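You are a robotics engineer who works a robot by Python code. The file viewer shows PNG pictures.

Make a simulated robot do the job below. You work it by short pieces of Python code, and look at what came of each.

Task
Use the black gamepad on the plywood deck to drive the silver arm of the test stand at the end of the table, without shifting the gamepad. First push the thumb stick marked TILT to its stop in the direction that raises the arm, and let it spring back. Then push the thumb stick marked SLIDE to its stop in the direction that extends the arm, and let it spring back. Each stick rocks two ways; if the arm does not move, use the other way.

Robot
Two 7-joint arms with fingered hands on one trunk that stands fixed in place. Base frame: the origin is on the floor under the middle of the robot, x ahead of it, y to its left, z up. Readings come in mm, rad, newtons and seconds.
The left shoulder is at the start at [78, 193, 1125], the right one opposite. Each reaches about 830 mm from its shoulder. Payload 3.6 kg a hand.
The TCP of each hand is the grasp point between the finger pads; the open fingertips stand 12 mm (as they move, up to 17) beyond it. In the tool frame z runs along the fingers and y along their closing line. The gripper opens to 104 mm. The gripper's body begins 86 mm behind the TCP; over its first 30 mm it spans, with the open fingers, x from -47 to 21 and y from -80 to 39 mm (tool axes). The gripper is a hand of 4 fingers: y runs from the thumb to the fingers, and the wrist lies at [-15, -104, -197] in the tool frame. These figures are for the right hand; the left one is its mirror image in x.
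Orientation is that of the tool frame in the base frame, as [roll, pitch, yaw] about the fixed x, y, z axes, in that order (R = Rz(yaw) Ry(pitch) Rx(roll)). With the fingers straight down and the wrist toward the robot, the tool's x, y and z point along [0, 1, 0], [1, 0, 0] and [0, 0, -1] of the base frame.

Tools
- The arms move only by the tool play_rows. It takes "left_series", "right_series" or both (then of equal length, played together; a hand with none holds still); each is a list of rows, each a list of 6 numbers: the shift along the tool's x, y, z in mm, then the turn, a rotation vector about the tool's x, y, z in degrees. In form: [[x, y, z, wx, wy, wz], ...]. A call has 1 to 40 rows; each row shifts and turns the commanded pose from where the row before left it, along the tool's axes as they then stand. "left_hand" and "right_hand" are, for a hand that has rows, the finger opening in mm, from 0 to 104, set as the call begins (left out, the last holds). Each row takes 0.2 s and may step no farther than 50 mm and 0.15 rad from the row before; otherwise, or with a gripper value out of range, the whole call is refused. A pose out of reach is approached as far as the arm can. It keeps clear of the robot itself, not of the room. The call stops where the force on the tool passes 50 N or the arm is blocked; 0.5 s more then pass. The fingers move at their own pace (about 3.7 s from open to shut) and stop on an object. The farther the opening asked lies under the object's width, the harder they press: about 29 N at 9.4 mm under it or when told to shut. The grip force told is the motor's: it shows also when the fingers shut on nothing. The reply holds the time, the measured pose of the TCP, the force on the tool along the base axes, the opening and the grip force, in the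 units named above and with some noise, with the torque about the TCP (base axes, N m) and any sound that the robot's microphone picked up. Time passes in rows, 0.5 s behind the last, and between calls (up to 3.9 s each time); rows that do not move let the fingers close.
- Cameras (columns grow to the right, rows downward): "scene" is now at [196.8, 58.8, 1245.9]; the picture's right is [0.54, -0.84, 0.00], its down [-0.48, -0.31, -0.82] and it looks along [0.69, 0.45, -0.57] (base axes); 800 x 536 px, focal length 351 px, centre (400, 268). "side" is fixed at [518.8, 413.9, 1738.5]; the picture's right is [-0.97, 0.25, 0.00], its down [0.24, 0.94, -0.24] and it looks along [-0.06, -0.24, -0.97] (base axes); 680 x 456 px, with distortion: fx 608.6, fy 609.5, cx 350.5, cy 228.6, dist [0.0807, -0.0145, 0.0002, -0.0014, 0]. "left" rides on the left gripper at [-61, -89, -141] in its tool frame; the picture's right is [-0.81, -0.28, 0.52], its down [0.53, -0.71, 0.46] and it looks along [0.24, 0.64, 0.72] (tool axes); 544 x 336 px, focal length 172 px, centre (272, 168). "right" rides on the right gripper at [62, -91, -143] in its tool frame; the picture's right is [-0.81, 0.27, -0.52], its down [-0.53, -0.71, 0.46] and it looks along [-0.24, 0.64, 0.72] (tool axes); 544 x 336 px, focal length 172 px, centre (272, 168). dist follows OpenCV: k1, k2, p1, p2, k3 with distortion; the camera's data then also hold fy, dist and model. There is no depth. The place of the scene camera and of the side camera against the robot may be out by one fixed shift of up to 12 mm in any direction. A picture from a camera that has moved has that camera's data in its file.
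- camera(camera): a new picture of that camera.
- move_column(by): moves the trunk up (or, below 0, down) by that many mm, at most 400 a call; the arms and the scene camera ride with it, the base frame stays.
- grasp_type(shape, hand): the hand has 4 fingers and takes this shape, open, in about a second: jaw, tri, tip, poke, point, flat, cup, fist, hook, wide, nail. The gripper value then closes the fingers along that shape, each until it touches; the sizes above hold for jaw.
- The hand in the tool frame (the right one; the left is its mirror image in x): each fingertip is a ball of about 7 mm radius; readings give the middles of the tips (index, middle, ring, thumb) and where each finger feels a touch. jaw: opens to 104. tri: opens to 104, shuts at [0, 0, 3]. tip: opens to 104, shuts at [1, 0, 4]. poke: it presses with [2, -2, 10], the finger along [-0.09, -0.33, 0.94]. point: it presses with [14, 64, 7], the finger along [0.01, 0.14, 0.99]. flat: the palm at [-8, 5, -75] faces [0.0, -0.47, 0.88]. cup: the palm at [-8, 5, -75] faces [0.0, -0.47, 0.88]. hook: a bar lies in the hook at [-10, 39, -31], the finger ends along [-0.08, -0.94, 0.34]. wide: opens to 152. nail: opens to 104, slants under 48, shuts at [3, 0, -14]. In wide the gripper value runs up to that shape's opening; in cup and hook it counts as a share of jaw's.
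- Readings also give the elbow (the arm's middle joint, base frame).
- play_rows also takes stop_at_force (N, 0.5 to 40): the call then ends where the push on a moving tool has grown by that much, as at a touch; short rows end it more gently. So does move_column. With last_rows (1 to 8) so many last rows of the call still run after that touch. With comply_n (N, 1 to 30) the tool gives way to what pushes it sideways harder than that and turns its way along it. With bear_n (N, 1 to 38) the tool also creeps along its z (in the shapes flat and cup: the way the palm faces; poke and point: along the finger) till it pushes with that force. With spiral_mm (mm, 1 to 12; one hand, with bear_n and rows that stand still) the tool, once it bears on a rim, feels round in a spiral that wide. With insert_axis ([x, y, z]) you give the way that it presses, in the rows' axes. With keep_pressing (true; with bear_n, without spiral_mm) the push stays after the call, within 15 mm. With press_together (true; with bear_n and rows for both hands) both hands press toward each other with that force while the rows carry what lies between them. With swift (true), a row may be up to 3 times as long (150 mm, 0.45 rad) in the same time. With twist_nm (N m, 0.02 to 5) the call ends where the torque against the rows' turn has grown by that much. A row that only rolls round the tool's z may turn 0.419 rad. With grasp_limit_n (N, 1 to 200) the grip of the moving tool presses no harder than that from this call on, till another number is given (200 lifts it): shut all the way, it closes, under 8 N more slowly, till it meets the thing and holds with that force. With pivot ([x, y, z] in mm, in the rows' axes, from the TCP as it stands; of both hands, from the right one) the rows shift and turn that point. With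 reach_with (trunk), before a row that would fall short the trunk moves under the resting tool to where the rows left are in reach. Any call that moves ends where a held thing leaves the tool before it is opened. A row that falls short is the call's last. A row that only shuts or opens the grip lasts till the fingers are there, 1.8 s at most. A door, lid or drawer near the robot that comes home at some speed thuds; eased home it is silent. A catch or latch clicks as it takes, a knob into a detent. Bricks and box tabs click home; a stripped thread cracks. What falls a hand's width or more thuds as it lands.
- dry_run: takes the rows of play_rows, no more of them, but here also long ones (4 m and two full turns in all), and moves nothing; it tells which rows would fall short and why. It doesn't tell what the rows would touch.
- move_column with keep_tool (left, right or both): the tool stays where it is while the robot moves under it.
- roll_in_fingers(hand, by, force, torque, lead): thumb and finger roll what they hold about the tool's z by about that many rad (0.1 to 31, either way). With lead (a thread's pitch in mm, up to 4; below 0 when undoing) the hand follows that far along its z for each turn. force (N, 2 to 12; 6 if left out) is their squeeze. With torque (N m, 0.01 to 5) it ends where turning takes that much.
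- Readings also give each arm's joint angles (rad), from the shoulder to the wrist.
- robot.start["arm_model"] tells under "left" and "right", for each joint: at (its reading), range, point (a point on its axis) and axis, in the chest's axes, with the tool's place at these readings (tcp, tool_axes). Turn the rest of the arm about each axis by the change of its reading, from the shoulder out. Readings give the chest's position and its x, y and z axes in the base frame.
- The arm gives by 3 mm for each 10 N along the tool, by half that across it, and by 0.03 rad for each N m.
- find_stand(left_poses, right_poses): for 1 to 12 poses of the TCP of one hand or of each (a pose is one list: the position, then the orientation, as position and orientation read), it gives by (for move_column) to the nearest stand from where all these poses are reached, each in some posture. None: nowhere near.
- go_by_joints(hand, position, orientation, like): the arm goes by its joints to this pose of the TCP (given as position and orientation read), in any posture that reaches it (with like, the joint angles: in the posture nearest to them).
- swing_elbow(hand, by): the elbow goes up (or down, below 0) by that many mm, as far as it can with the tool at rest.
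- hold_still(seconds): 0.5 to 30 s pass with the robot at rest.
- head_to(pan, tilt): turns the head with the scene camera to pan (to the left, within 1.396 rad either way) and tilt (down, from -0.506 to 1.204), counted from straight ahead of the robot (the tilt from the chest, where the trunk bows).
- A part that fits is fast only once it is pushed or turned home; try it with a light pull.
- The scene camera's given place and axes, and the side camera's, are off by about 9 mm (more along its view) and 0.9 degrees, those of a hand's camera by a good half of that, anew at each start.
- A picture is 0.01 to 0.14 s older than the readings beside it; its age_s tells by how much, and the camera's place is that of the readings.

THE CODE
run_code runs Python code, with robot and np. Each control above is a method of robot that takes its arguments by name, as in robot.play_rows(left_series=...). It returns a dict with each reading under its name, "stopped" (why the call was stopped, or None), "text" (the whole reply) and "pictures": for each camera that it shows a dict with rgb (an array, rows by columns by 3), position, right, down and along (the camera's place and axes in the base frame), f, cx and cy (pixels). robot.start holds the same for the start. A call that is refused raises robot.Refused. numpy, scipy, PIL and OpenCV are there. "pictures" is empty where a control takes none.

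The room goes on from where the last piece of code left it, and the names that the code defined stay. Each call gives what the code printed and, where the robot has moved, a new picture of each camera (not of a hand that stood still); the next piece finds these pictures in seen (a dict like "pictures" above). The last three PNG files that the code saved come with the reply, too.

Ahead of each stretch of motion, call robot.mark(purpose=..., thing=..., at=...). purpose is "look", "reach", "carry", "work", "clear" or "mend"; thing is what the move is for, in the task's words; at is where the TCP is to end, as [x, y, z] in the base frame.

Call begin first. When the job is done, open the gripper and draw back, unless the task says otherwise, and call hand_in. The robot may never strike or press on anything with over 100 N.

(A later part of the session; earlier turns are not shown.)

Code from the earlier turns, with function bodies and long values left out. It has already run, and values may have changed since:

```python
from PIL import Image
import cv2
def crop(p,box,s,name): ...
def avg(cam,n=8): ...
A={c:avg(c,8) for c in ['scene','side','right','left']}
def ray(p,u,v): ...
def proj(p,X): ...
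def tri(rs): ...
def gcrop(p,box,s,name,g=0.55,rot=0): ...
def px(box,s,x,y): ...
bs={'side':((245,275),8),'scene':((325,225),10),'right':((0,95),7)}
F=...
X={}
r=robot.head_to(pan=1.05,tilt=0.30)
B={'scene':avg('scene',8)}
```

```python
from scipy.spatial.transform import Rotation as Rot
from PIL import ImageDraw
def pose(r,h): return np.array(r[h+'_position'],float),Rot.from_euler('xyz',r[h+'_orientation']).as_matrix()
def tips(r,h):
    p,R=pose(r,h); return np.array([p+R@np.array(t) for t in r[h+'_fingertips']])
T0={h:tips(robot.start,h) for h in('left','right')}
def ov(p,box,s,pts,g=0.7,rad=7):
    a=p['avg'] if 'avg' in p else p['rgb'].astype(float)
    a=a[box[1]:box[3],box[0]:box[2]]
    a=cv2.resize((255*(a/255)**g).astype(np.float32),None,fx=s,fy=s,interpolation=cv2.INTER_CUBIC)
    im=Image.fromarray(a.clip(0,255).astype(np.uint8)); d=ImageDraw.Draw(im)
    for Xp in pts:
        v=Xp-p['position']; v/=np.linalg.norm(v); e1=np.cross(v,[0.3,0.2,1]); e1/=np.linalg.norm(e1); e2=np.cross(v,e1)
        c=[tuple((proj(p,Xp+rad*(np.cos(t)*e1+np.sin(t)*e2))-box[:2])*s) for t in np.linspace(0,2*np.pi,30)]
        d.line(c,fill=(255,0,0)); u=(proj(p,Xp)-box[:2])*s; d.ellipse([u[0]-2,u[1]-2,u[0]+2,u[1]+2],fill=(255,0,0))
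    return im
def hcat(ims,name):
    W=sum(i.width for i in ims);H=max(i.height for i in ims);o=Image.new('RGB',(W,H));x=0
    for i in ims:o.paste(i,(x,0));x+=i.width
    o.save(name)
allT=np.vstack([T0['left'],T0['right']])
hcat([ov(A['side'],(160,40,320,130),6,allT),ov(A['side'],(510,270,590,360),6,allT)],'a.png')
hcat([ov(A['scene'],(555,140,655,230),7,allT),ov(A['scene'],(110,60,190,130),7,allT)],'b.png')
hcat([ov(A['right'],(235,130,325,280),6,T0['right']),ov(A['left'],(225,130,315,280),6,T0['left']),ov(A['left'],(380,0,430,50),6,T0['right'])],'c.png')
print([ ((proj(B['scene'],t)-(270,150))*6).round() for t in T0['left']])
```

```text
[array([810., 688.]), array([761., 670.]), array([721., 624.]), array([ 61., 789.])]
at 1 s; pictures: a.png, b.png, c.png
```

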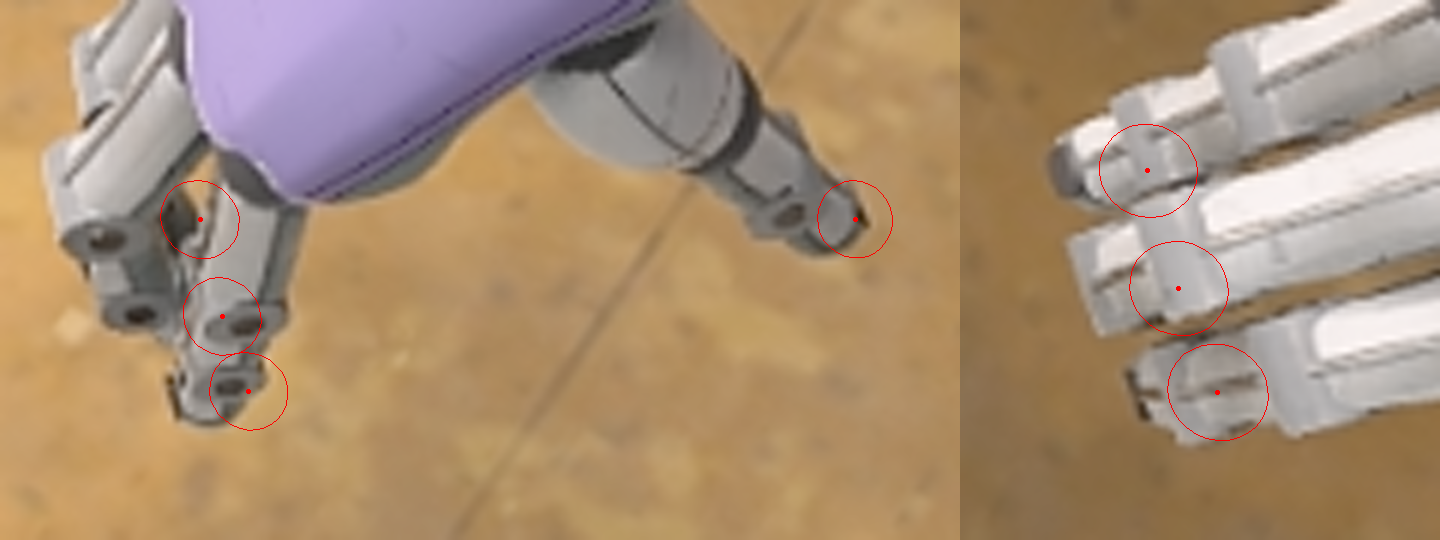

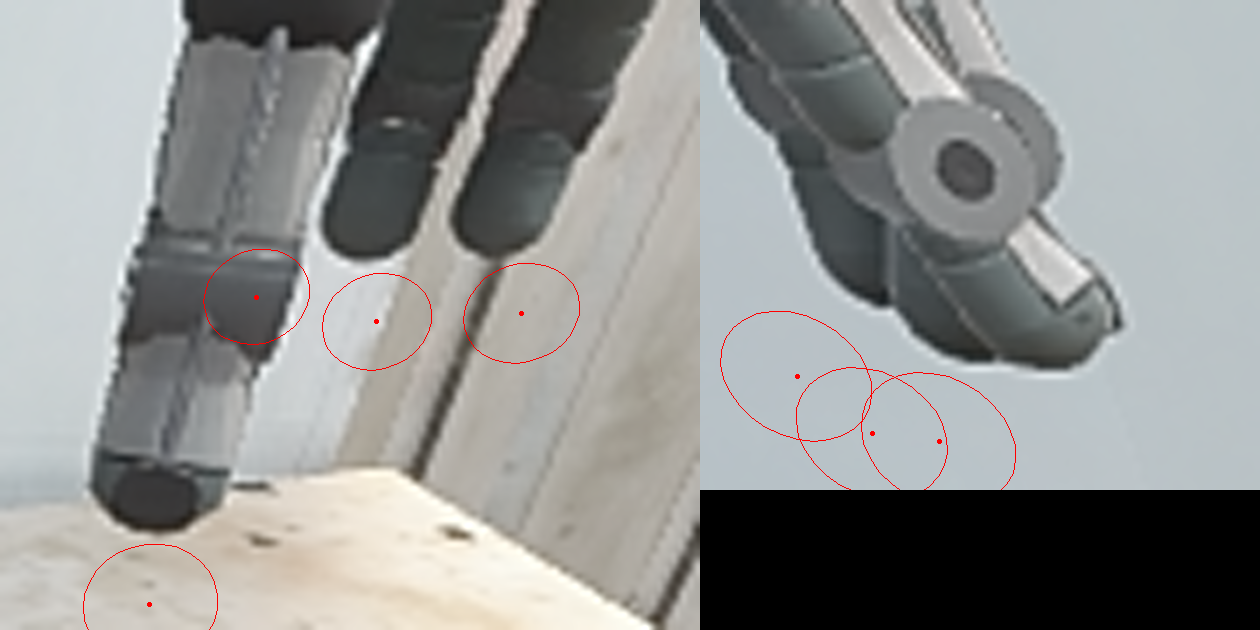

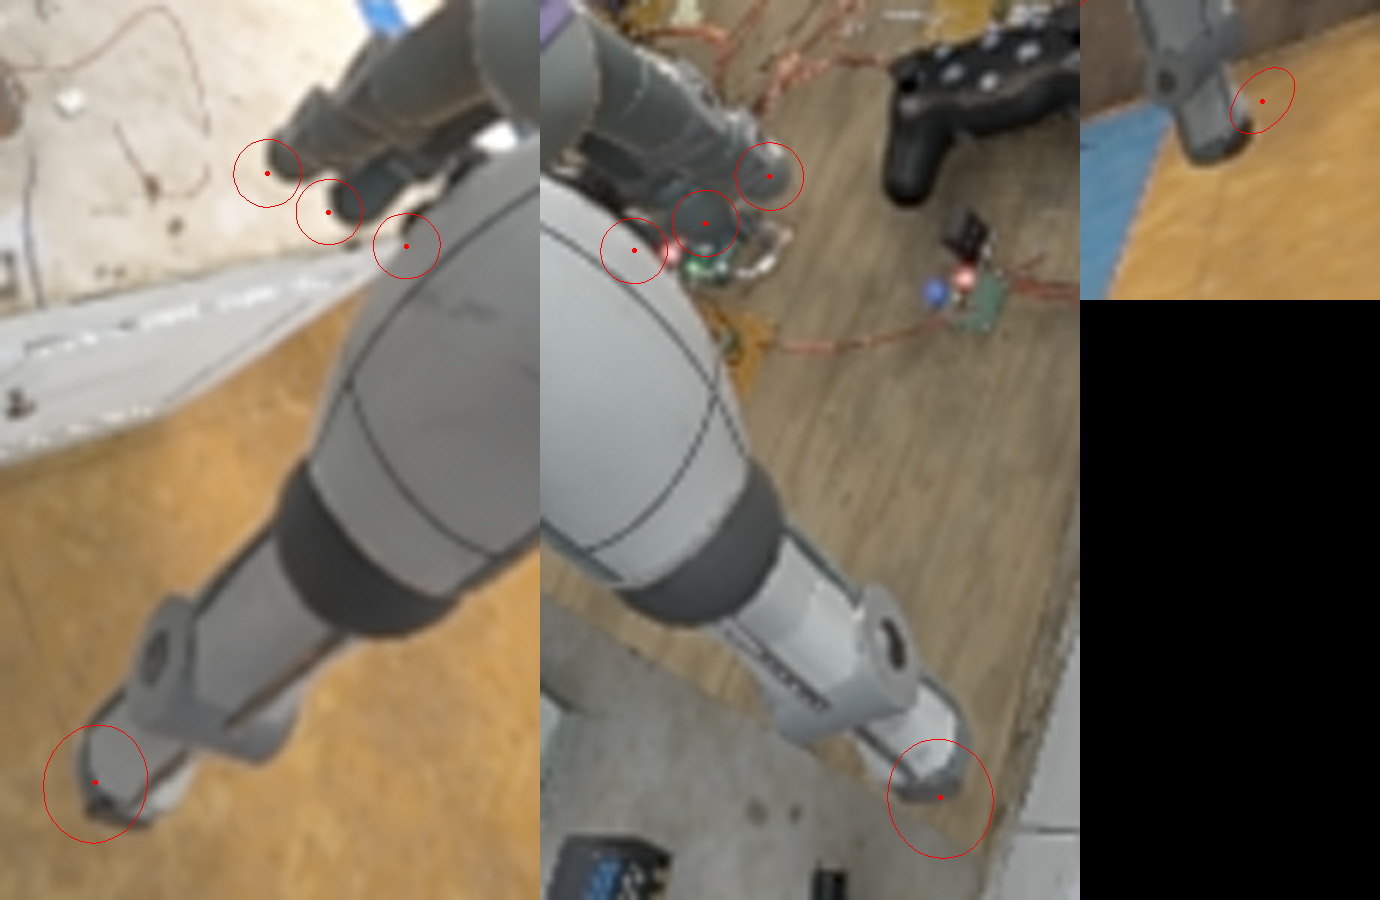

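```python
from scipy.optimize import least_squares
OBS=[] # (cam name, picture, point name or xyz, uv, sigma)
def add(cam,p,box,s,d,sig):
    for k,uv in (d.items() if isinstance(d,dict) else d): OBS.append((cam,p,k,np.array(px(box,s,*uv)),sig))
for c in bs: add(c,A[c],*bs[c],{k:F[k][c] for k in F},0.4)
add('scene',B['scene'],(500,370),9,dict(tilt=(481,101),slide=(836,510),led=(733,346),b1=(603,217),b2=(520,245),b3=(678,327),b4=(513,339),b5=(668,427),b6=(797,445),lT=(375,162),lS=(698,580)),0.4)
add('left',A['left'],(270,115),12,dict(b1=(263,283),b2=(286,323),b3=(360,260),b4=(356,343),b5=(436,283),lT=(199,393),lS=(537,298)),0.5)
L,Rr=T0['left'],T0['right']
add('side',A['side'],(160,40),6,[(Rr[0],(207,388)),(Rr[3],(825,217))],1.2)
add('side',A['side'],(510,270),6,[(L[0],(135,163)),(L[2],(212,388))],1.5)
add('scene',A['scene'],(555,140),7,[(Rr[3],(160,470)),(Rr[1],(376,210)),(Rr[2],(508,208))],1.5)
add('scene',A['scene'],(110,60),7,[(L[0],(340,303)),(L[1],(268,297)),(L[2],(185,240))],1.5)
add('scene',B['scene'],(270,150),6,[(L[0],(857,577)),(L[1],(808,563)),(L[2],(765,522)),(L[3],(143,673))],1.5)
add('right',A['right'],(235,130),6,[(Rr[0],(298,150)),(Rr[1],(360,190)),(Rr[3],(128,768))],2)
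add('left',A['left'],(225,130),6,[(L[0],(217,168)),(L[1],(157,222)),(L[3],(378,745))],2)
add('left',A['left'],(380,0),6,[(Rr[3],(135,135))],1.5)
CAMS=['scene','side','left','right']
def corr(cam,p,th):
    i=CAMS.index(cam); t=th[6*i:6*i+3]; w=th[6*i+3:6*i+6]
    M=np.c_[p['right'],p['down'],p['along']]; M2=M@Rot.from_rotvec(w).as_matrix()
    q=dict(p); q['position']=p['position']+M@t+(th[24:27] if i<2 else 0); q['right'],q['down'],q['along']=M2.T; return q
def BA(verbose=True):
    global TH,X
    names=sorted({o[2] for o in OBS if isinstance(o[2],str)})
    for n in names:
        if n not in X: X[n]=tri([ray(o[1],*o[3]) for o in OBS if isinstance(o[2],str) and o[2]==n])[0]
    sg=np.r_[[5,5,8,.01,.01,.01]*2,[3,3,4.5,.006,.006,.006]*2,6,6,6]
    def f(z):
        th=z[:27];Pn=dict(zip(names,z[27:].reshape(-1,3)));res=[th/sg];cache={}
        for cam,p,k,uv,s in OBS:
            if id(p) not in cache: cache[id(p)]=corr(cam,p,th)
            res.append((proj(cache[id(p)],Pn[k] if isinstance(k,str) else k)-uv)/s)
        return np.concatenate(res)
    z=least_squares(f,np.r_[np.zeros(27),np.concatenate([X[n] for n in names])],x_scale=np.r_[sg,np.ones(3*len(names))],loss='soft_l1',f_scale=2)
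    TH=z.x[:27]; X.update(dict(zip(names,z.x[27:].reshape(-1,3))))
    sd=np.sqrt(np.diag(np.linalg.inv(z.jac.T@z.jac)))[27:].reshape(-1,3)
    if verbose:
        print((TH/sg).round(1))
        for n,s in zip(names,sd): print(n,X[n].round(1),s.round(1))
        for o,e in zip(OBS,z.fun[27:].reshape(-1,2)):
            if np.abs(e).max()>1.3: print('res',o[0],o[2],(e*o[4]).round(1))
BA()
```

```text
[-1.6  1.3 -1.2 -0.4  1.2  0.2  0.7  0.  -1.1 -0.1 -0.3  0.1  0.6  0.4
 -2.4 -0.3  0.4  0.2 -1.   0.9 -0.4 -0.7 -2.2 -0.4 -0.9 -0.2 -1.6]
b1 [602.6 358.9 919.7] [1.6 1.1 1.8]
b2 [582.9 361.  920.1] [1.5 1.1 1.8]
b3 [587.4 335.  919.8] [1.5 1.  1.8]
b4 [562.3 346.9 919.8] [1.4 1.  1.7]
b5 [565.2 321.6 919.8] [1.4 0.9 1.7]
b6 [579.7 308.6 919.6] [1.5 0.9 1.8]
lS [542.9 301.1 916.9] [1.3 0.9 1.7]
lT [584.8 391.6 916.7] [1.6 1.2 1.8]
led [597.2 330.8 915.4] [1.5 1.  1.8]
slide [559.9 292.9 928. ] [1.3 0.9 1.6]
tilt [601.2 383.7 927.7] [1.6 1.1 1.8]
res right tilt [ 0.  -0.9]
res scene b6 [0.6 0. ]
res right [ 488.5987441    76.02990383 1110.43558262] [ 0.9 -2.9]
at 1 s; pictures: none, as the robot has not moved
```

```python
lat=X['tilt']-X['slide']; lat[2]=0; lat/=np.linalg.norm(lat); fwd=np.array([lat[1],-lat[0],0]); up=np.array([0,0,1.])
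Rg=np.c_[lat,fwd,-up]; print(fwd,np.linalg.det(Rg))
TIP=np.array([-14,63,7.])
def rows_path(p0,R0,ctrl,R1,n):
    # bezier through control points, eased
    C=[np.array(p0,float)]+[np.array(c,float) for c in ctrl]; w=Rot.from_matrix(R0.T@R1).as_rotvec()
    rows=[];pp,Rp=C[0],R0
    for i in range(1,n+1):
        t=i/n; s=3*t*t-2*t**3; Q=list(C)
        while len(Q)>1: Q=[a+(b-a)*s for a,b in zip(Q,Q[1:])]
        Rn=R0@Rot.from_rotvec(w*s).as_matrix()
        rows.append([float(v) for v in np.r_[Rp.T@(Q[0]-pp),np.degrees(Rot.from_matrix(Rp.T@Rn).as_rotvec())]]); pp,Rp=Q[0],Rn
    return rows
p0,R0=pose(r,'left')
goal=X['tilt']+25*up-Rg@TIP
rows=rows_path(p0,R0,[goal+np.array([-30,0,150]),goal],Rg,16)
print(goal,max(np.linalg.norm(x[:3]) for x in rows))
print(robot.dry_run(left_series=rows)['text'])
e=Rot.from_matrix(Rg).as_euler('xyz')
print(robot.find_stand(left_poses=[[float(v) for v in np.r_[X[k]+d*fwd-Rg@TIP,e]] for k in('tilt','slide') for d in(-15,15)])['text'])
```

```text
[ 0.90997536 -0.41466232  0.        ] 1.0
[549.70128885 422.53811199 959.65203571] 35.708031291674295
every row is in reach
left fingertips at the last pose, as now bent (base frame): [[600.0, 394.0, 958.0], [608.0, 409.0, 957.0], [616.0, 424.0, 961.0], [496.0, 448.0, 959.0]]
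by: 0.0
at 1 s; pictures: scene, side
```

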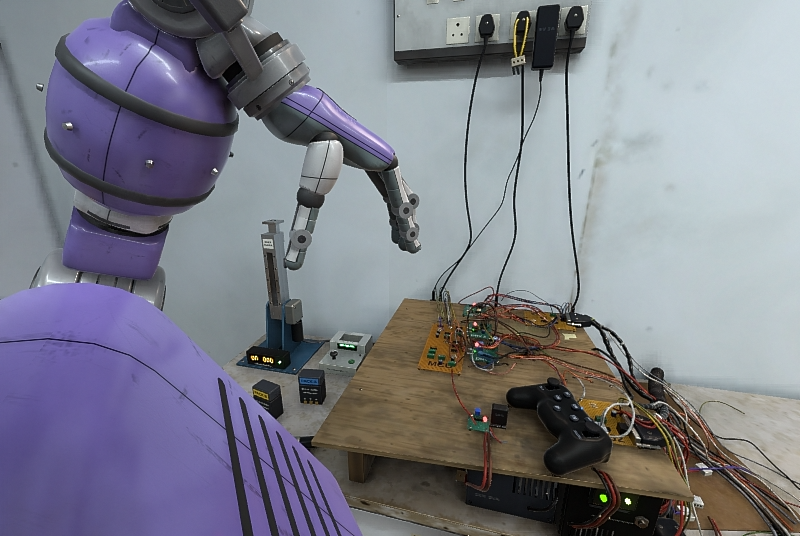

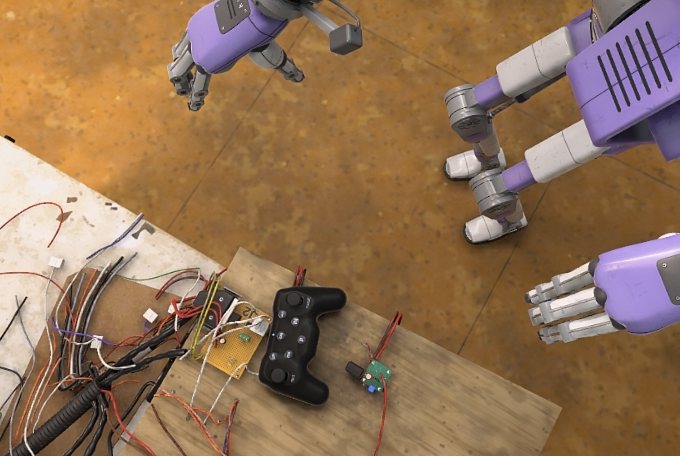

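```python
def fl(v): return [round(float(a),1) for a in v]
def show(r):
    print('t',r['time_s'],'stop',r['stopped'])
    print('\n'.join(l for l in r['text'].split('\n') if not l.startswith(('right','trunk','chest','head','time'))))
    print('index ball',tips(r,'left')[0].round(1))
robot.mark(purpose="reach",thing="thumb stick marked TILT",at=fl(goal))
r=robot.grasp_type(shape='point',hand='left'); show(r)
ft=np.array(r['left_fingertips'])
if np.linalg.norm(ft[0]+[0,0,7]-TIP)<6:
    TIP=ft[0]+[0,0,7]
    p0,R0=pose(r,'left'); goal=X['tilt']+25*up-Rg@TIP
    r=robot.play_rows(left_series=rows_path(p0,R0,[goal+np.array([-30,0,150]),goal],Rg,16)); show(r)
```

```text
t 2.9 stop None
left_position: [274.0, 390.4, 1185.5]
left_orientation: [-3.14, -0.001, 1.57]
left_force: [-0.5, 0.0, 0.6]
left_moment: [-0.01, 0.05, -0.02]
left_gripper_width: 0.1
left_grasp_force: 0.0
left_shape: point
left_fingertips: [[-14.0, 65.8, -1.9], [10.0, -8.2, -54.8], [25.0, -9.1, -59.9], [-19.1, 34.1, -26.4]]
left_joint angles: [-0.538, 1.456, 2.257, 2.112, 1.88, -2.011, 0.501]
left_elbow: [57.8, 505.2, 1133.4]
index ball [ 339.8  376.3 1187.3]
t 6.6 stop None
left_position: [547.7, 425.2, 959.7]
left_orientation: [3.141, -0.001, 1.143]
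left_force: [-0.5, -0.1, -0.6]
left_moment: [0.02, 0.0, -0.03]
left_gripper_width: 96.0
left_grasp_force: 0.1
left_shape: point
left_fingertips: [[-14.5, 61.8, 0.1], [9.1, -6.8, -58.0], [25.5, -9.5, -63.1], [-18.2, 31.0, -26.9]]
left_joint angles: [-0.85, 1.778, 1.454, 1.499, 1.808, -1.016, -0.346]
left_elbow: [170.9, 487.5, 1138.0]
left joints allow a turn about the tool's z of: [1.222, -2.967]
index ball [597.9 386.4 959.6]
at 7 s; pictures: scene, left, side
```

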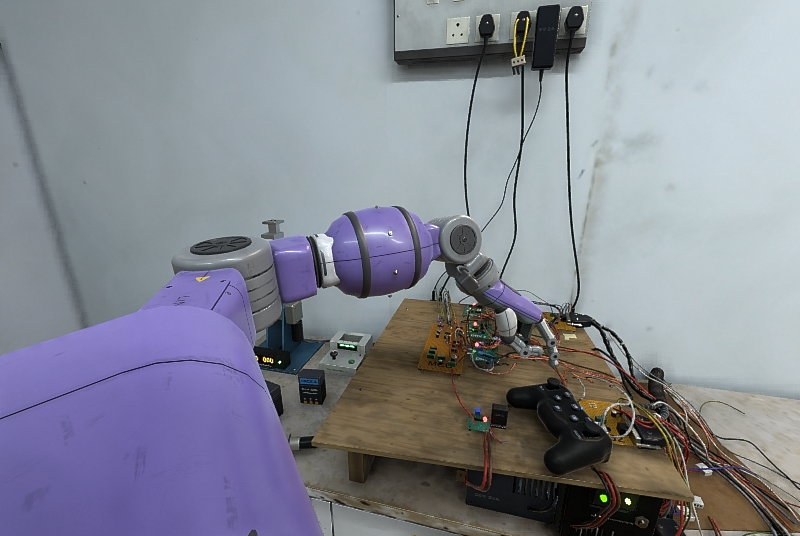

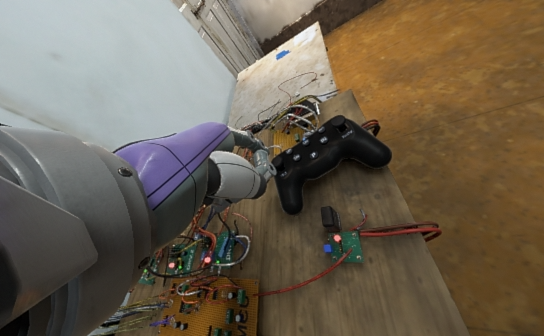

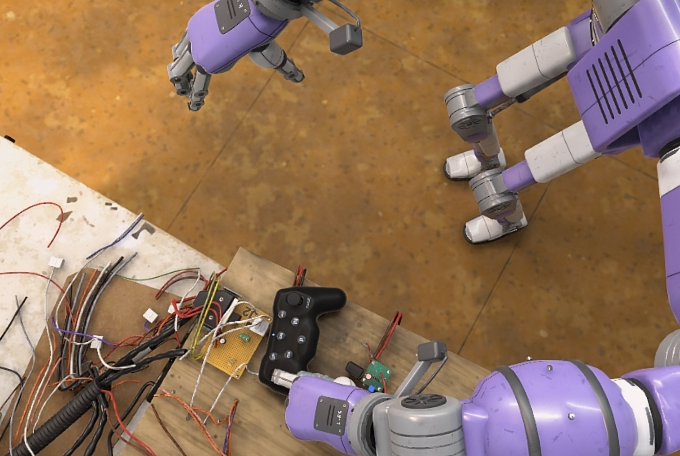

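```python
C={c:avg(c,8) for c in ['scene','side','left']}
rC=robot.camera(camera='left')
print({k:v for k,v in rC.items() if k.startswith('left')})
tb=tips(r,'left')[0]
def ov2(cam,p,box,s,balls,g=0.6):
    q=corr(cam,p,TH); im=ov(q,box,s,balls,g=g); d=ImageDraw.Draw(im)
    for k,v in X.items():
        u=(proj(q,v)-box[:2])*s; d.ellipse([u[0]-2,u[1]-2,u[0]+2,u[1]+2],fill=(0,255,0))
    return im
ov2('left',C['left'],(245,105,365,205),9,[tb]).save('a.png')
ov2('scene',C['scene'],(510,330,590,410),12,[tb]).save('b.png')
ov2('side',C['side'],(250,340,320,410),12,[tb]).save('c.png')
```

```text
{}
at 7 s; pictures: a.png, b.png, c.png
```

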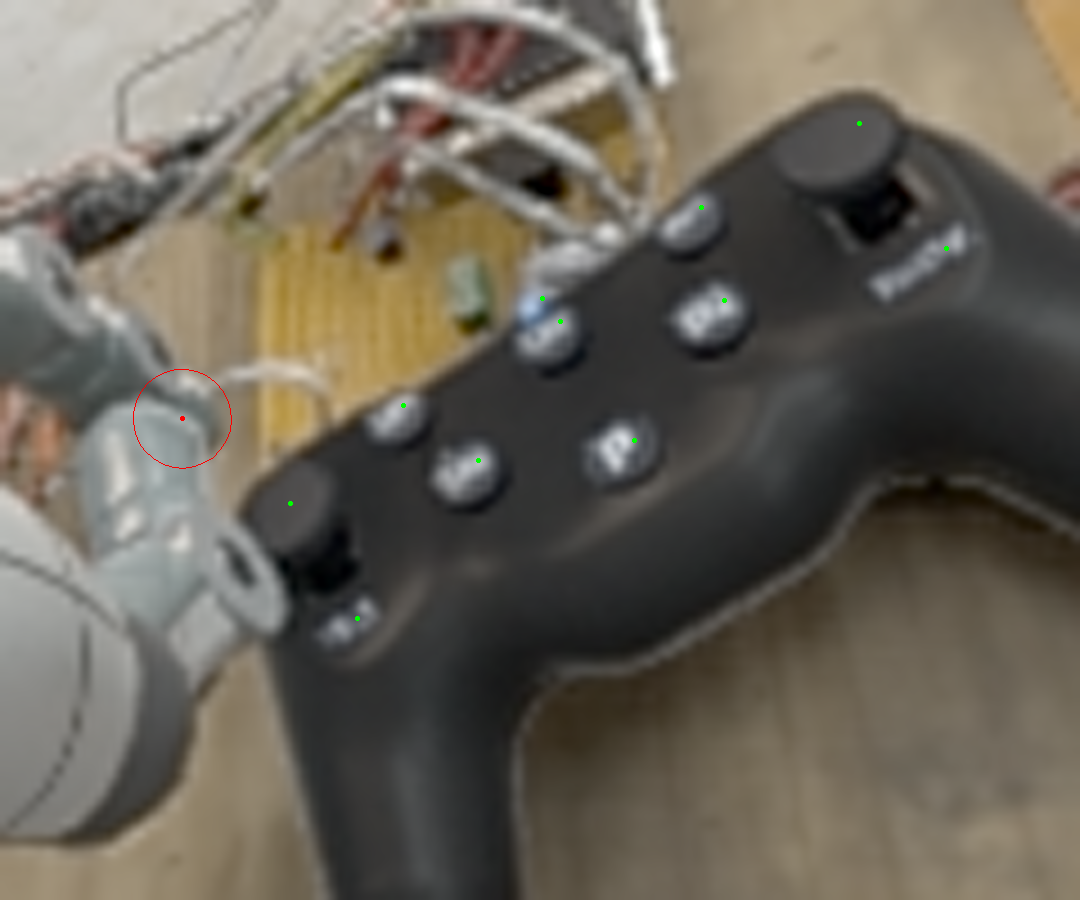

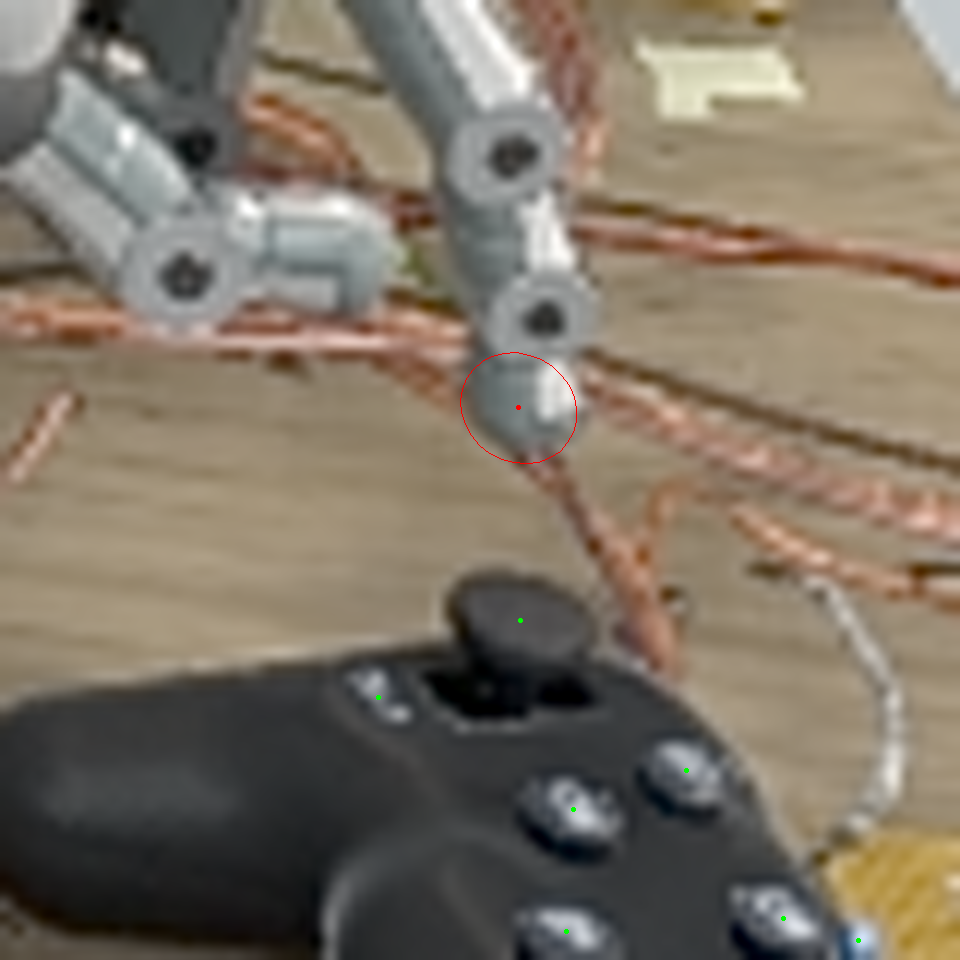

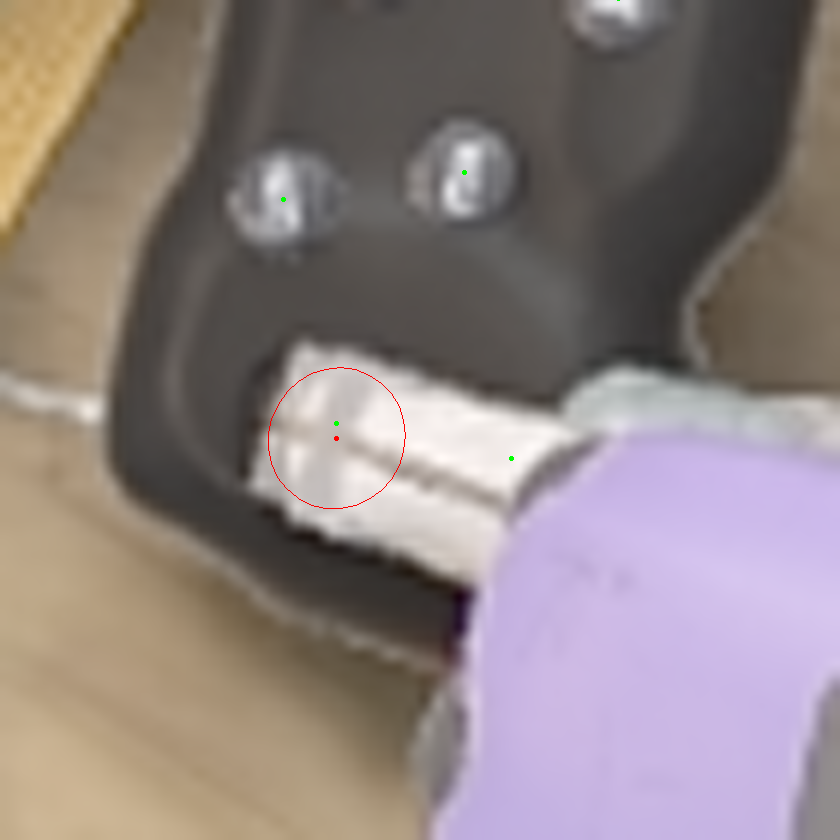

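```python
add('left',C['left'],(245,105),9,dict(tilt=(288,503),slide=(837,143),b1=(396,416),b2=(466,470),b3=(547,335),b4=(620,450),b5=(708,314),b6=(690,219),lT=(349,624),lS=(921,262)),0.4)
add('scene',C['scene'],(510,330),12,[(tb,(523,404))],0.5)
add('side',C['side'],(250,340),12,[(tb,(335,443))],1.0)
BA()
lat=X['tilt']-X['slide']; lat[2]=0; lat/=np.linalg.norm(lat); fwd=np.array([lat[1],-lat[0],0]); Rg=np.c_[lat,fwd,-up]; print(fwd)
print('cap - ball (lat,fwd,down)',Rg.T@(X['tilt']-tb))
# rectified views on the face plane
def rect(cam,p,c,z,half=25,s=10,g=0.55):
    q=corr(cam,p,TH); a=p['avg'] if 'avg' in p else p['rgb'].astype(float)
    gq=np.linspace(-half,half,21); m=np.array([[proj(q,np.r_[(c-lat*u-fwd*v)[:2],z]) for u in gq] for v in gq],np.float32)-0.5
    from scipy.ndimage import zoom
    n=2*half*s; m=zoom(m,(n/21,n/21,1),order=1)
    return Image.fromarray(cv2.remap((255*(a/255)**g).astype(np.float32),m[...,0],m[...,1],cv2.INTER_CUBIC).clip(0,255).astype(np.uint8))
zf=X['lS'][2]
hcat([rect('left',C['left'],X['slide'],zf),rect('scene',B['scene'],X['slide'],zf),rect('side',A['side'],X['slide'],zf)],'a.png')
hcat([rect('left',C['left'],X['tilt'],zf),rect('scene',B['scene'],X['tilt'],zf),rect('side',A['side'],X['tilt'],zf)],'b.png')
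```

```text
[-1.6  1.3 -1.2 -0.5  1.2  0.3  0.8 -0.2 -1.1 -0.4 -0.5  0.2  1.2 -0.1
 -3.5 -1.  -0.3  0.2 -1.1  0.8 -0.3 -0.7 -2.2 -0.3 -1.  -0.2 -1.5]
b1 [603.4 359.5 918.4] [1.  0.7 1.1]
b2 [583.7 361.6 918.8] [0.9 0.7 1.1]
b3 [588.3 335.6 918.5] [0.9 0.6 1.1]
b4 [563.1 347.5 918.7] [0.9 0.6 1.1]
b5 [566.  322.2 918.6] [0.9 0.6 1.1]
b6 [580.3 308.9 918.6] [0.9 0.6 1.1]
lS [543.7 301.6 915.8] [0.8 0.6 1. ]
lT [585.7 392.3 915.5] [1.  0.7 1.1]
led [598.  331.4 914.2] [1.  0.7 1.2]
slide [560.8 293.5 926.7] [0.8 0.6 1. ]
tilt [601.7 383.8 927. ] [1.  0.7 1.1]
res side tilt [ 0.  -0.7]
res right tilt [ 0.  -0.9]
res scene b6 [0.6 0. ]
[ 0.91066396 -0.41314786  0.        ]
cap - ball (lat,fwd,down) [-0.73928774  4.52175992 32.60028684]
at 7 s; pictures: a.png, b.png
```

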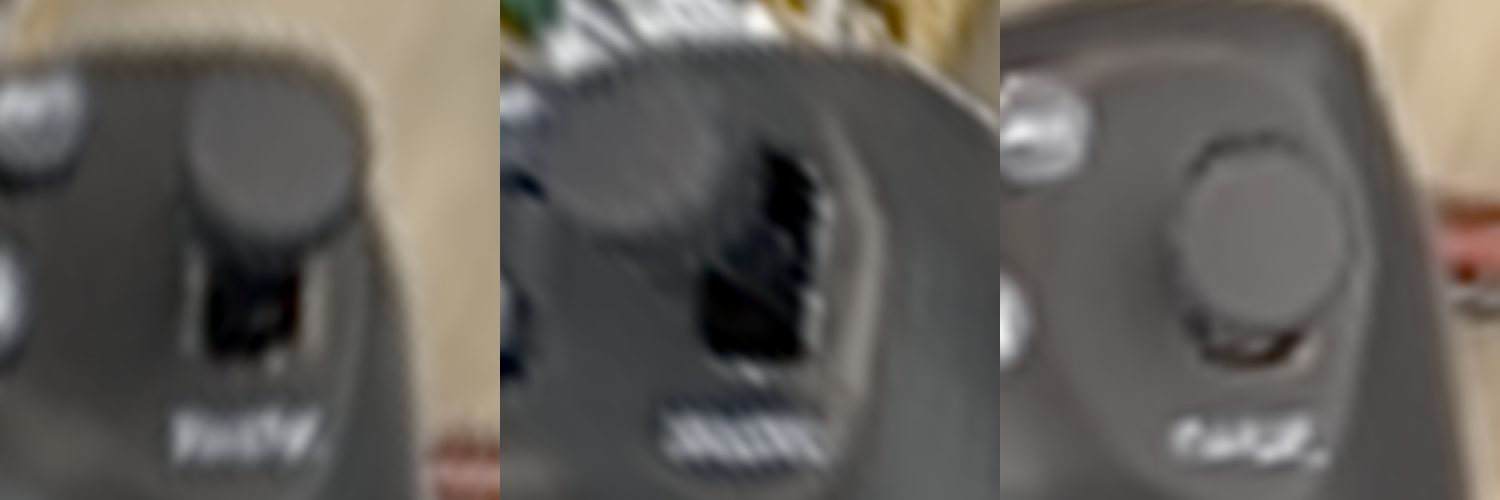

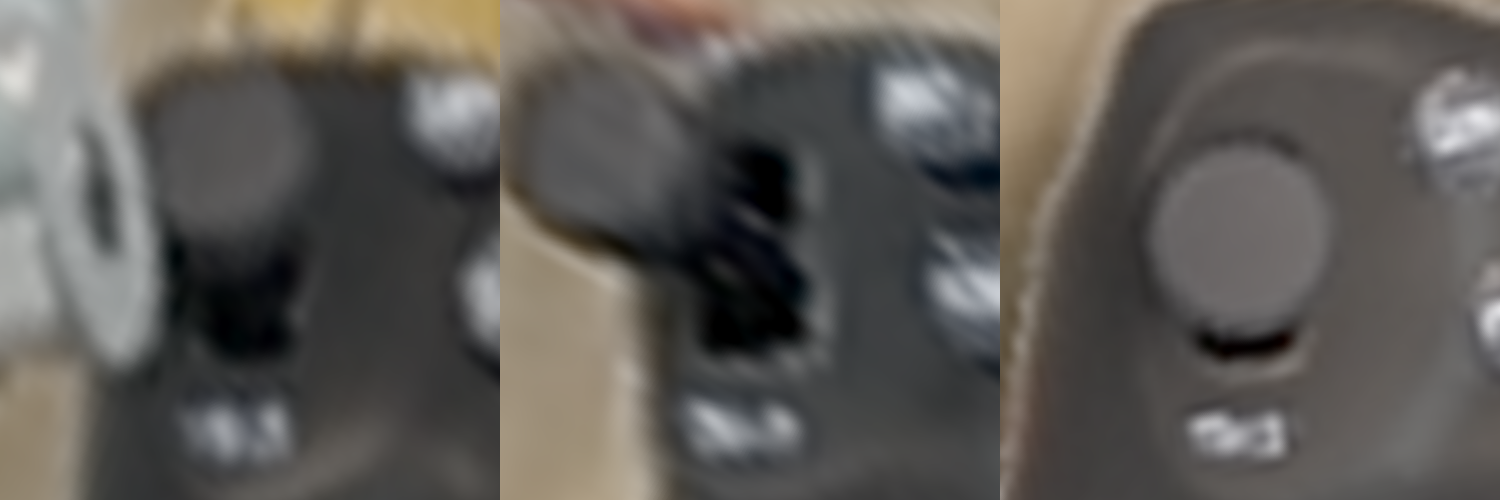

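```python
ball=np.array(r['left_fingertips'][0]); p0,R0=pose(r,'left')
touch=X['tilt']+7*up-Rg@ball
robot.mark(purpose="reach",thing="thumb stick marked TILT",at=fl(touch))
d=R0.T@(touch+2.5*up-p0)
rows=[[float(d[0]*a),float(d[1]*a),float(d[2]*b),0,0,0] for a,b in zip([.25,.35,.25,.15,0,0],[.14,.2,.21,.2,.16,.09])]+[[0,0,0.5,0,0,0]]*12
r=robot.play_rows(left_series=rows,stop_at_force=1.6); show(r); print(touch)
D={c:avg(c,6) for c in ['scene','left']}
tb=tips(r,'left')[0]
hcat([ov2('scene',D['scene'],(525,355,585,415),12,[tb]),ov2('left',D['left'],(240,125,300,185),12,[tb])],'a.png')
```

```text
t 9.8 stop stopped in row 13 (left hand): the force on the tool changed by as much as was asked; the commanded pose now lies on the row's line, as far along as the tool got
left_position: [552.2, 420.4, 933.9]
left_orientation: [3.138, 0.0, 1.144]
left_force: [-0.6, 0.0, 2.0]
left_moment: [-0.06, -0.09, -0.01]
left_gripper_width: 0.0
left_grasp_force: 0.0
left_shape: point
left_fingertips: [[-12.6, 63.7, -0.1], [9.1, -6.8, -58.0], [25.5, -9.5, -63.1], [-18.2, 31.0, -26.9]]
left_touch: [[-13.2, 62.8, 5.8], -, -, -]
left_joint angles: [-0.888, 1.787, 1.417, 1.501, 1.812, -0.935, -0.354]
left_elbow: [171.7, 493.7, 1133.9]
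left joints allow a turn about the tool's z of: [1.222, -3.142]
stopped in row 13 (left hand): the force on the tool changed by as much as was asked; the commanded pose now lies on the row's line, as far along as the tool got
index ball [605.  382.6 934.2]
[551.43920491 422.56375549 934.1218392 ]
at 10 s; pictures: scene, left, side, a.png
```

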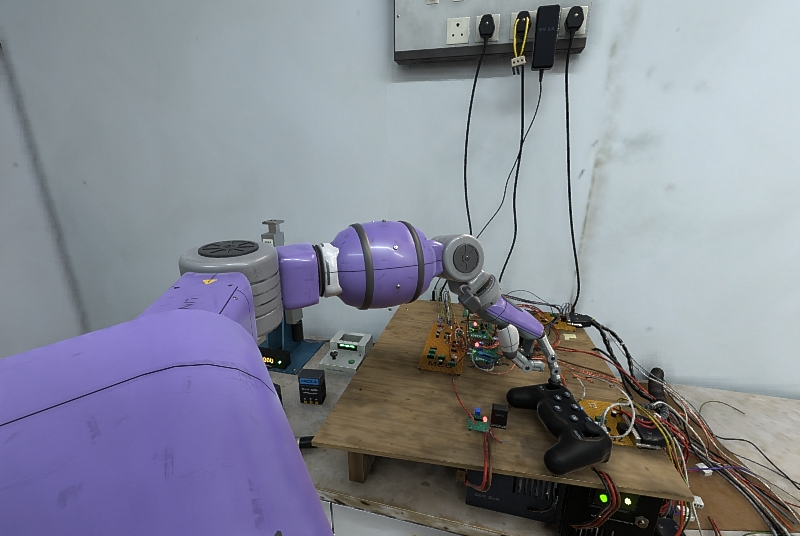

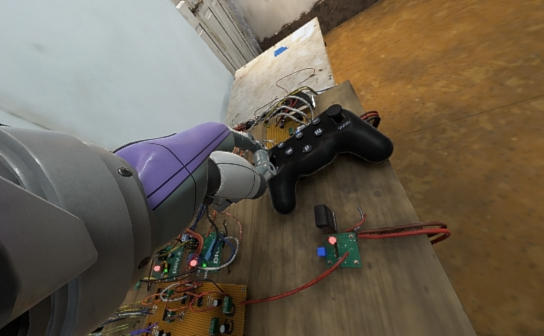

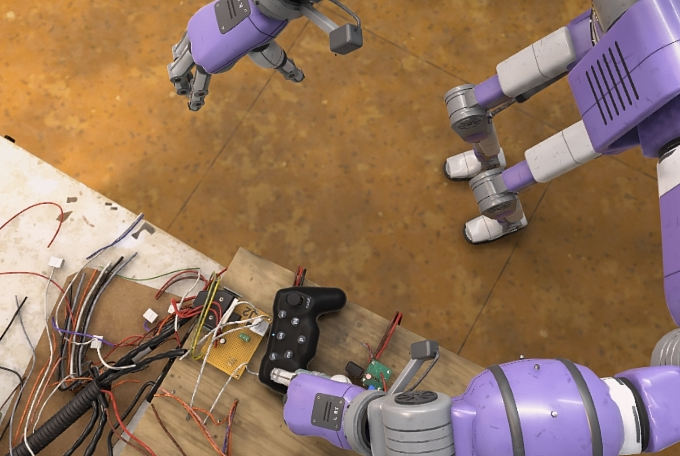

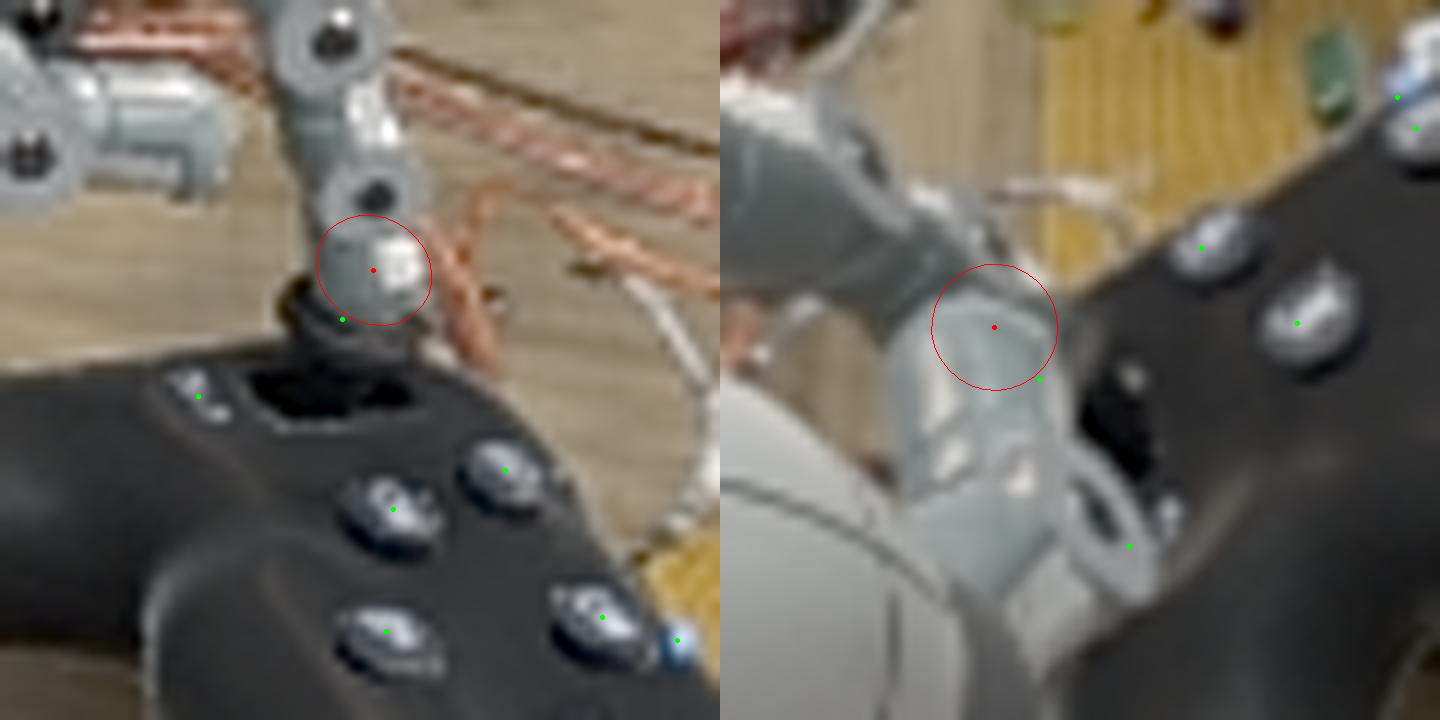

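```python
def shift(p0,p1,box):
    g=lambda p:(255*((p['avg'] if 'avg' in p else p['rgb'].astype(float)).mean(2)/255)**.6).astype(np.float32)
    a=g(p0)[box[1]:box[3],box[0]:box[2]]; W=np.array([[1,0,box[0]],[0,1,box[1]]],np.float32)
    cc,W=cv2.findTransformECC(a,g(p1),W,cv2.MOTION_TRANSLATION,(3,100,1e-6),None,1)
    return (W[:,2]-box[:2]).round(2),round(cc,3)
def status(r,box=(525,355,585,415)):
    S={c:avg(c,6) for c in ['scene','side']}
    print('pad px: scene L handle',shift(B['scene'],S['scene'],(502,384,530,412)),'R handle',shift(B['scene'],S['scene'],(540,445,590,478)),'side front',shift(A['side'],S['side'],(266,320,284,352)))
    tb=tips(r,'left')[0]; print('force lat,fwd,down',(Rg.T@np.array(r['left_force'])).round(1))
    for k in('tilt','slide'): print('ball-',k,(Rg.T@(tb-X[k])).round(1))
    hcat([ov2('scene',S['scene'],box,12,[]),ov(B['scene'],(235,190,315,380),4,[],g=.9),ov(S['scene'],(235,190,315,380),4,[],g=.9)],'a.png')
    return S
p0,R0=pose(r,'left')
robot.mark(purpose="work",thing="thumb stick marked TILT",at=fl(p0+9*fwd-2*up))
ys=np.linspace(0,9,13); zs=2.0*(ys/9)**2
r=robot.play_rows(left_series=[[0,float(a),float(b),0,0,0] for a,b in zip(np.diff(ys),np.diff(zs))]+[[0]*6]*3,bear_n=3,keep_pressing=True); show(r)
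S1=status(r)
```

```text
t 13.2 stop None
left_position: [560.0, 416.8, 931.9]
left_orientation: [3.134, 0.0, 1.144]
left_force: [0.4, 0.3, 3.5]
left_mean force: [-0.32, 0.2, 2.75]
left_still pressing with: 3
left_moment: [-0.12, -0.13, -0.01]
left_gripper_width: 0.0
left_grasp_force: 0.1
left_shape: point
left_fingertips: [[-14.1, 62.1, -0.4], [9.1, -6.8, -58.0], [25.5, -9.5, -63.1], [-18.2, 31.0, -26.9]]
left_touch: [[-14.3, 59.9, 5.2], -, -, -]
left_joint angles: [-0.892, 1.815, 1.408, 1.477, 1.817, -0.922, -0.351]
left_elbow: [182.3, 487.4, 1135.7]
left joints allow a turn about the tool's z of: [1.222, -2.967]
heard: thud
index ball [610.7 378.3 932.8]
pad px: scene L handle (array([0.11, 0.14]), 0.99) R handle (array([-0.02,  0.05]), 0.983) side front (array([-0.01, -0.01]), 0.999)
force lat,fwd,down [ 0.4  0.2 -3.5]
ball- tilt [-1.4 10.5 -5.7]
ball- slide [97.8 10.5 -6.1]
at 14 s; pictures: scene, left, side, a.png
```

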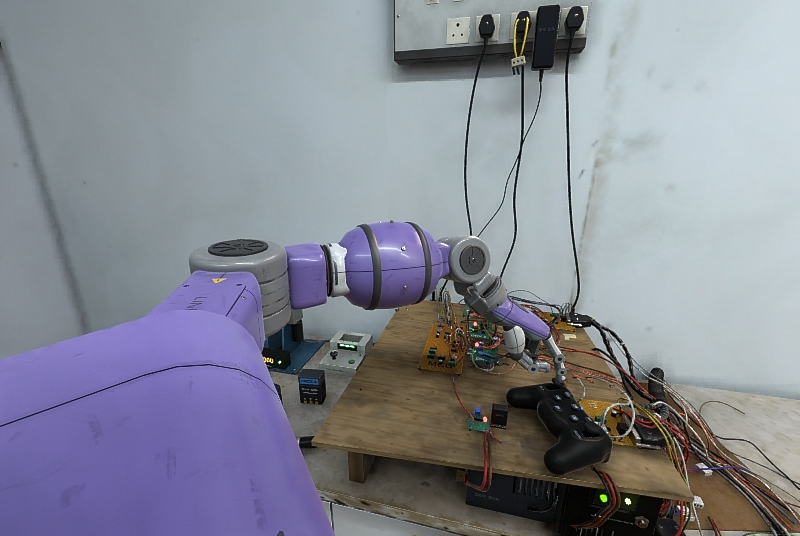

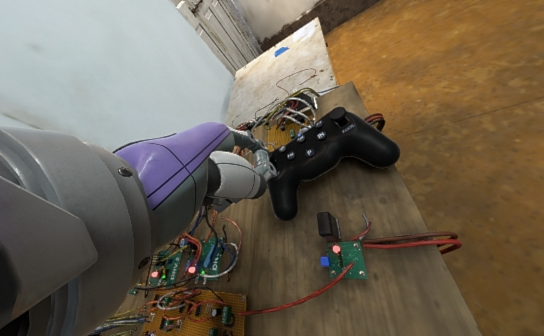

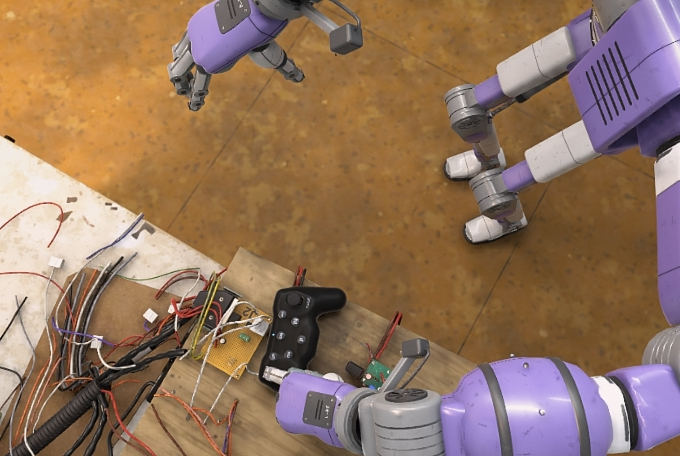

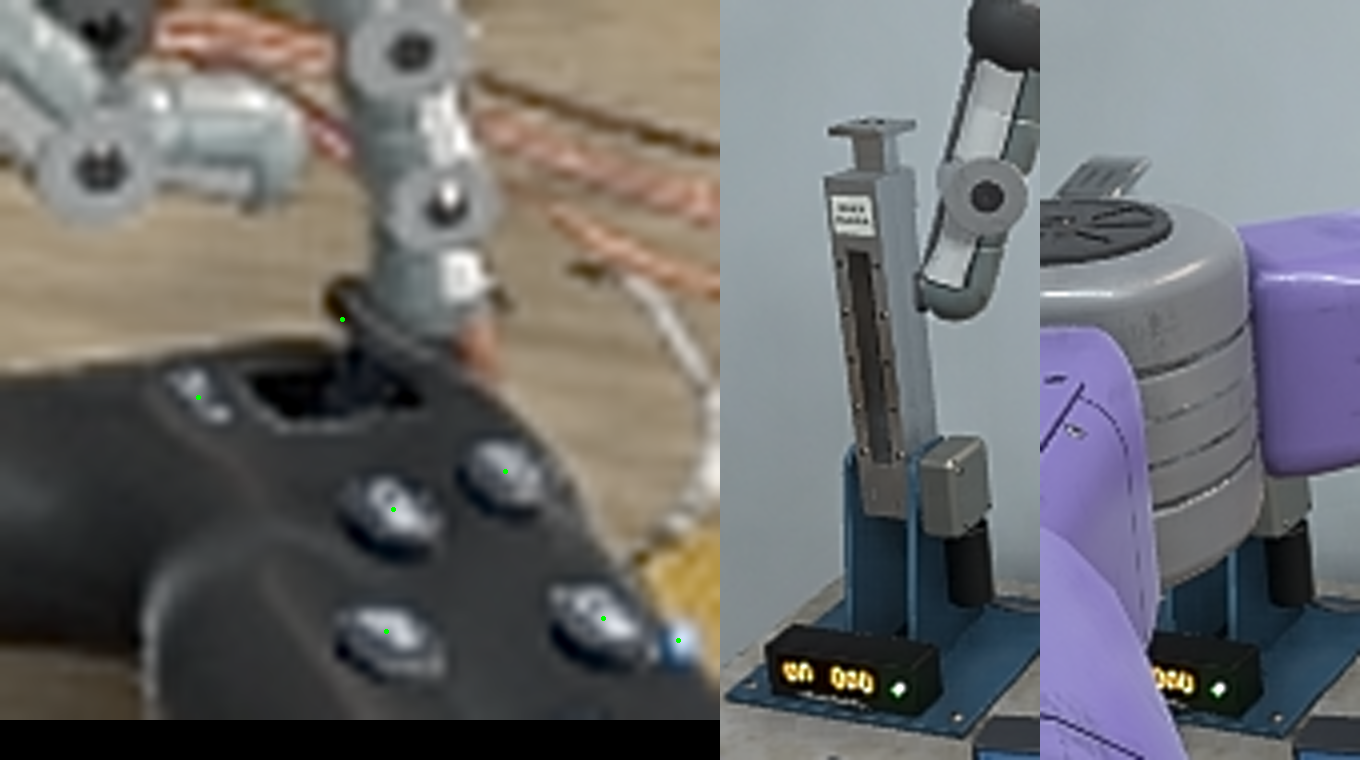

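```python
S2=avg('scene',6)
hcat([ov(B['scene'],(235,205,300,260),8,[],g=.9),ov(S1['scene'],(235,205,300,260),8,[],g=.9),ov(S2,(235,205,300,260),8,[],g=.9)],'a.png')
cs=lambda cam,p,u,v: ray(corr(cam,p,TH),u,v)
# stand features
led=tri([cs('scene',B['scene'],*px((220,205),6,357,943)),cs('scene',A['scene'],*px((0,270),10,688,303)),cs('left',A['left'],*px((90,220),5,590,429))]);print('led',led)
c1=tri([cs('scene',B['scene'],*px((220,205),6,446,986)),cs('scene',A['scene'],*px((0,270),10,945,331)),cs('left',A['left'],*px((90,220),5,628,367))]);print('screw FR',c1)
mo=tri([cs('scene',B['scene'],*px((220,205),6,438,606)),cs('scene',A['scene'],*px((0,120),4,232,436)),cs('left',A['left'],*px((90,220),5,394,378))]);print('motor corner',mo)
def onz(o,d,z): return o+d*(z-o[2])/d[2]
print('screw FL',onz(*cs('scene',B['scene'],*px((220,205),6,137,938)),c1[0][2]),'BR',onz(*cs('scene',B['scene'],*px((220,205),6,599,824)),c1[0][2]))
hcat([ov(B['scene'],(245,348,290,372),16,[],g=1.5),ov(A['scene'],(12,292,75,315),12,[],g=1.5)],'b.png')
```

```text
led (array([288.1847235 , 976.00427329, 738.45984231]), [np.float64(0.5), np.float64(0.8), np.float64(0.5)])
screw FR (array([320.05876668, 952.98073231, 718.5816695 ]), [np.float64(0.3), np.float64(0.3), np.float64(0.2)])
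motor corner (array([ 346.32228681, 1020.19529823,  873.73220978]), [np.float64(1.4), np.float64(1.0), np.float64(2.3)])
screw FL [ 205.13829239 1066.92717601  718.5816695 ] BR [ 426.76949104 1060.25858101  718.5816695 ]
at 16 s; pictures: a.png, b.png
```

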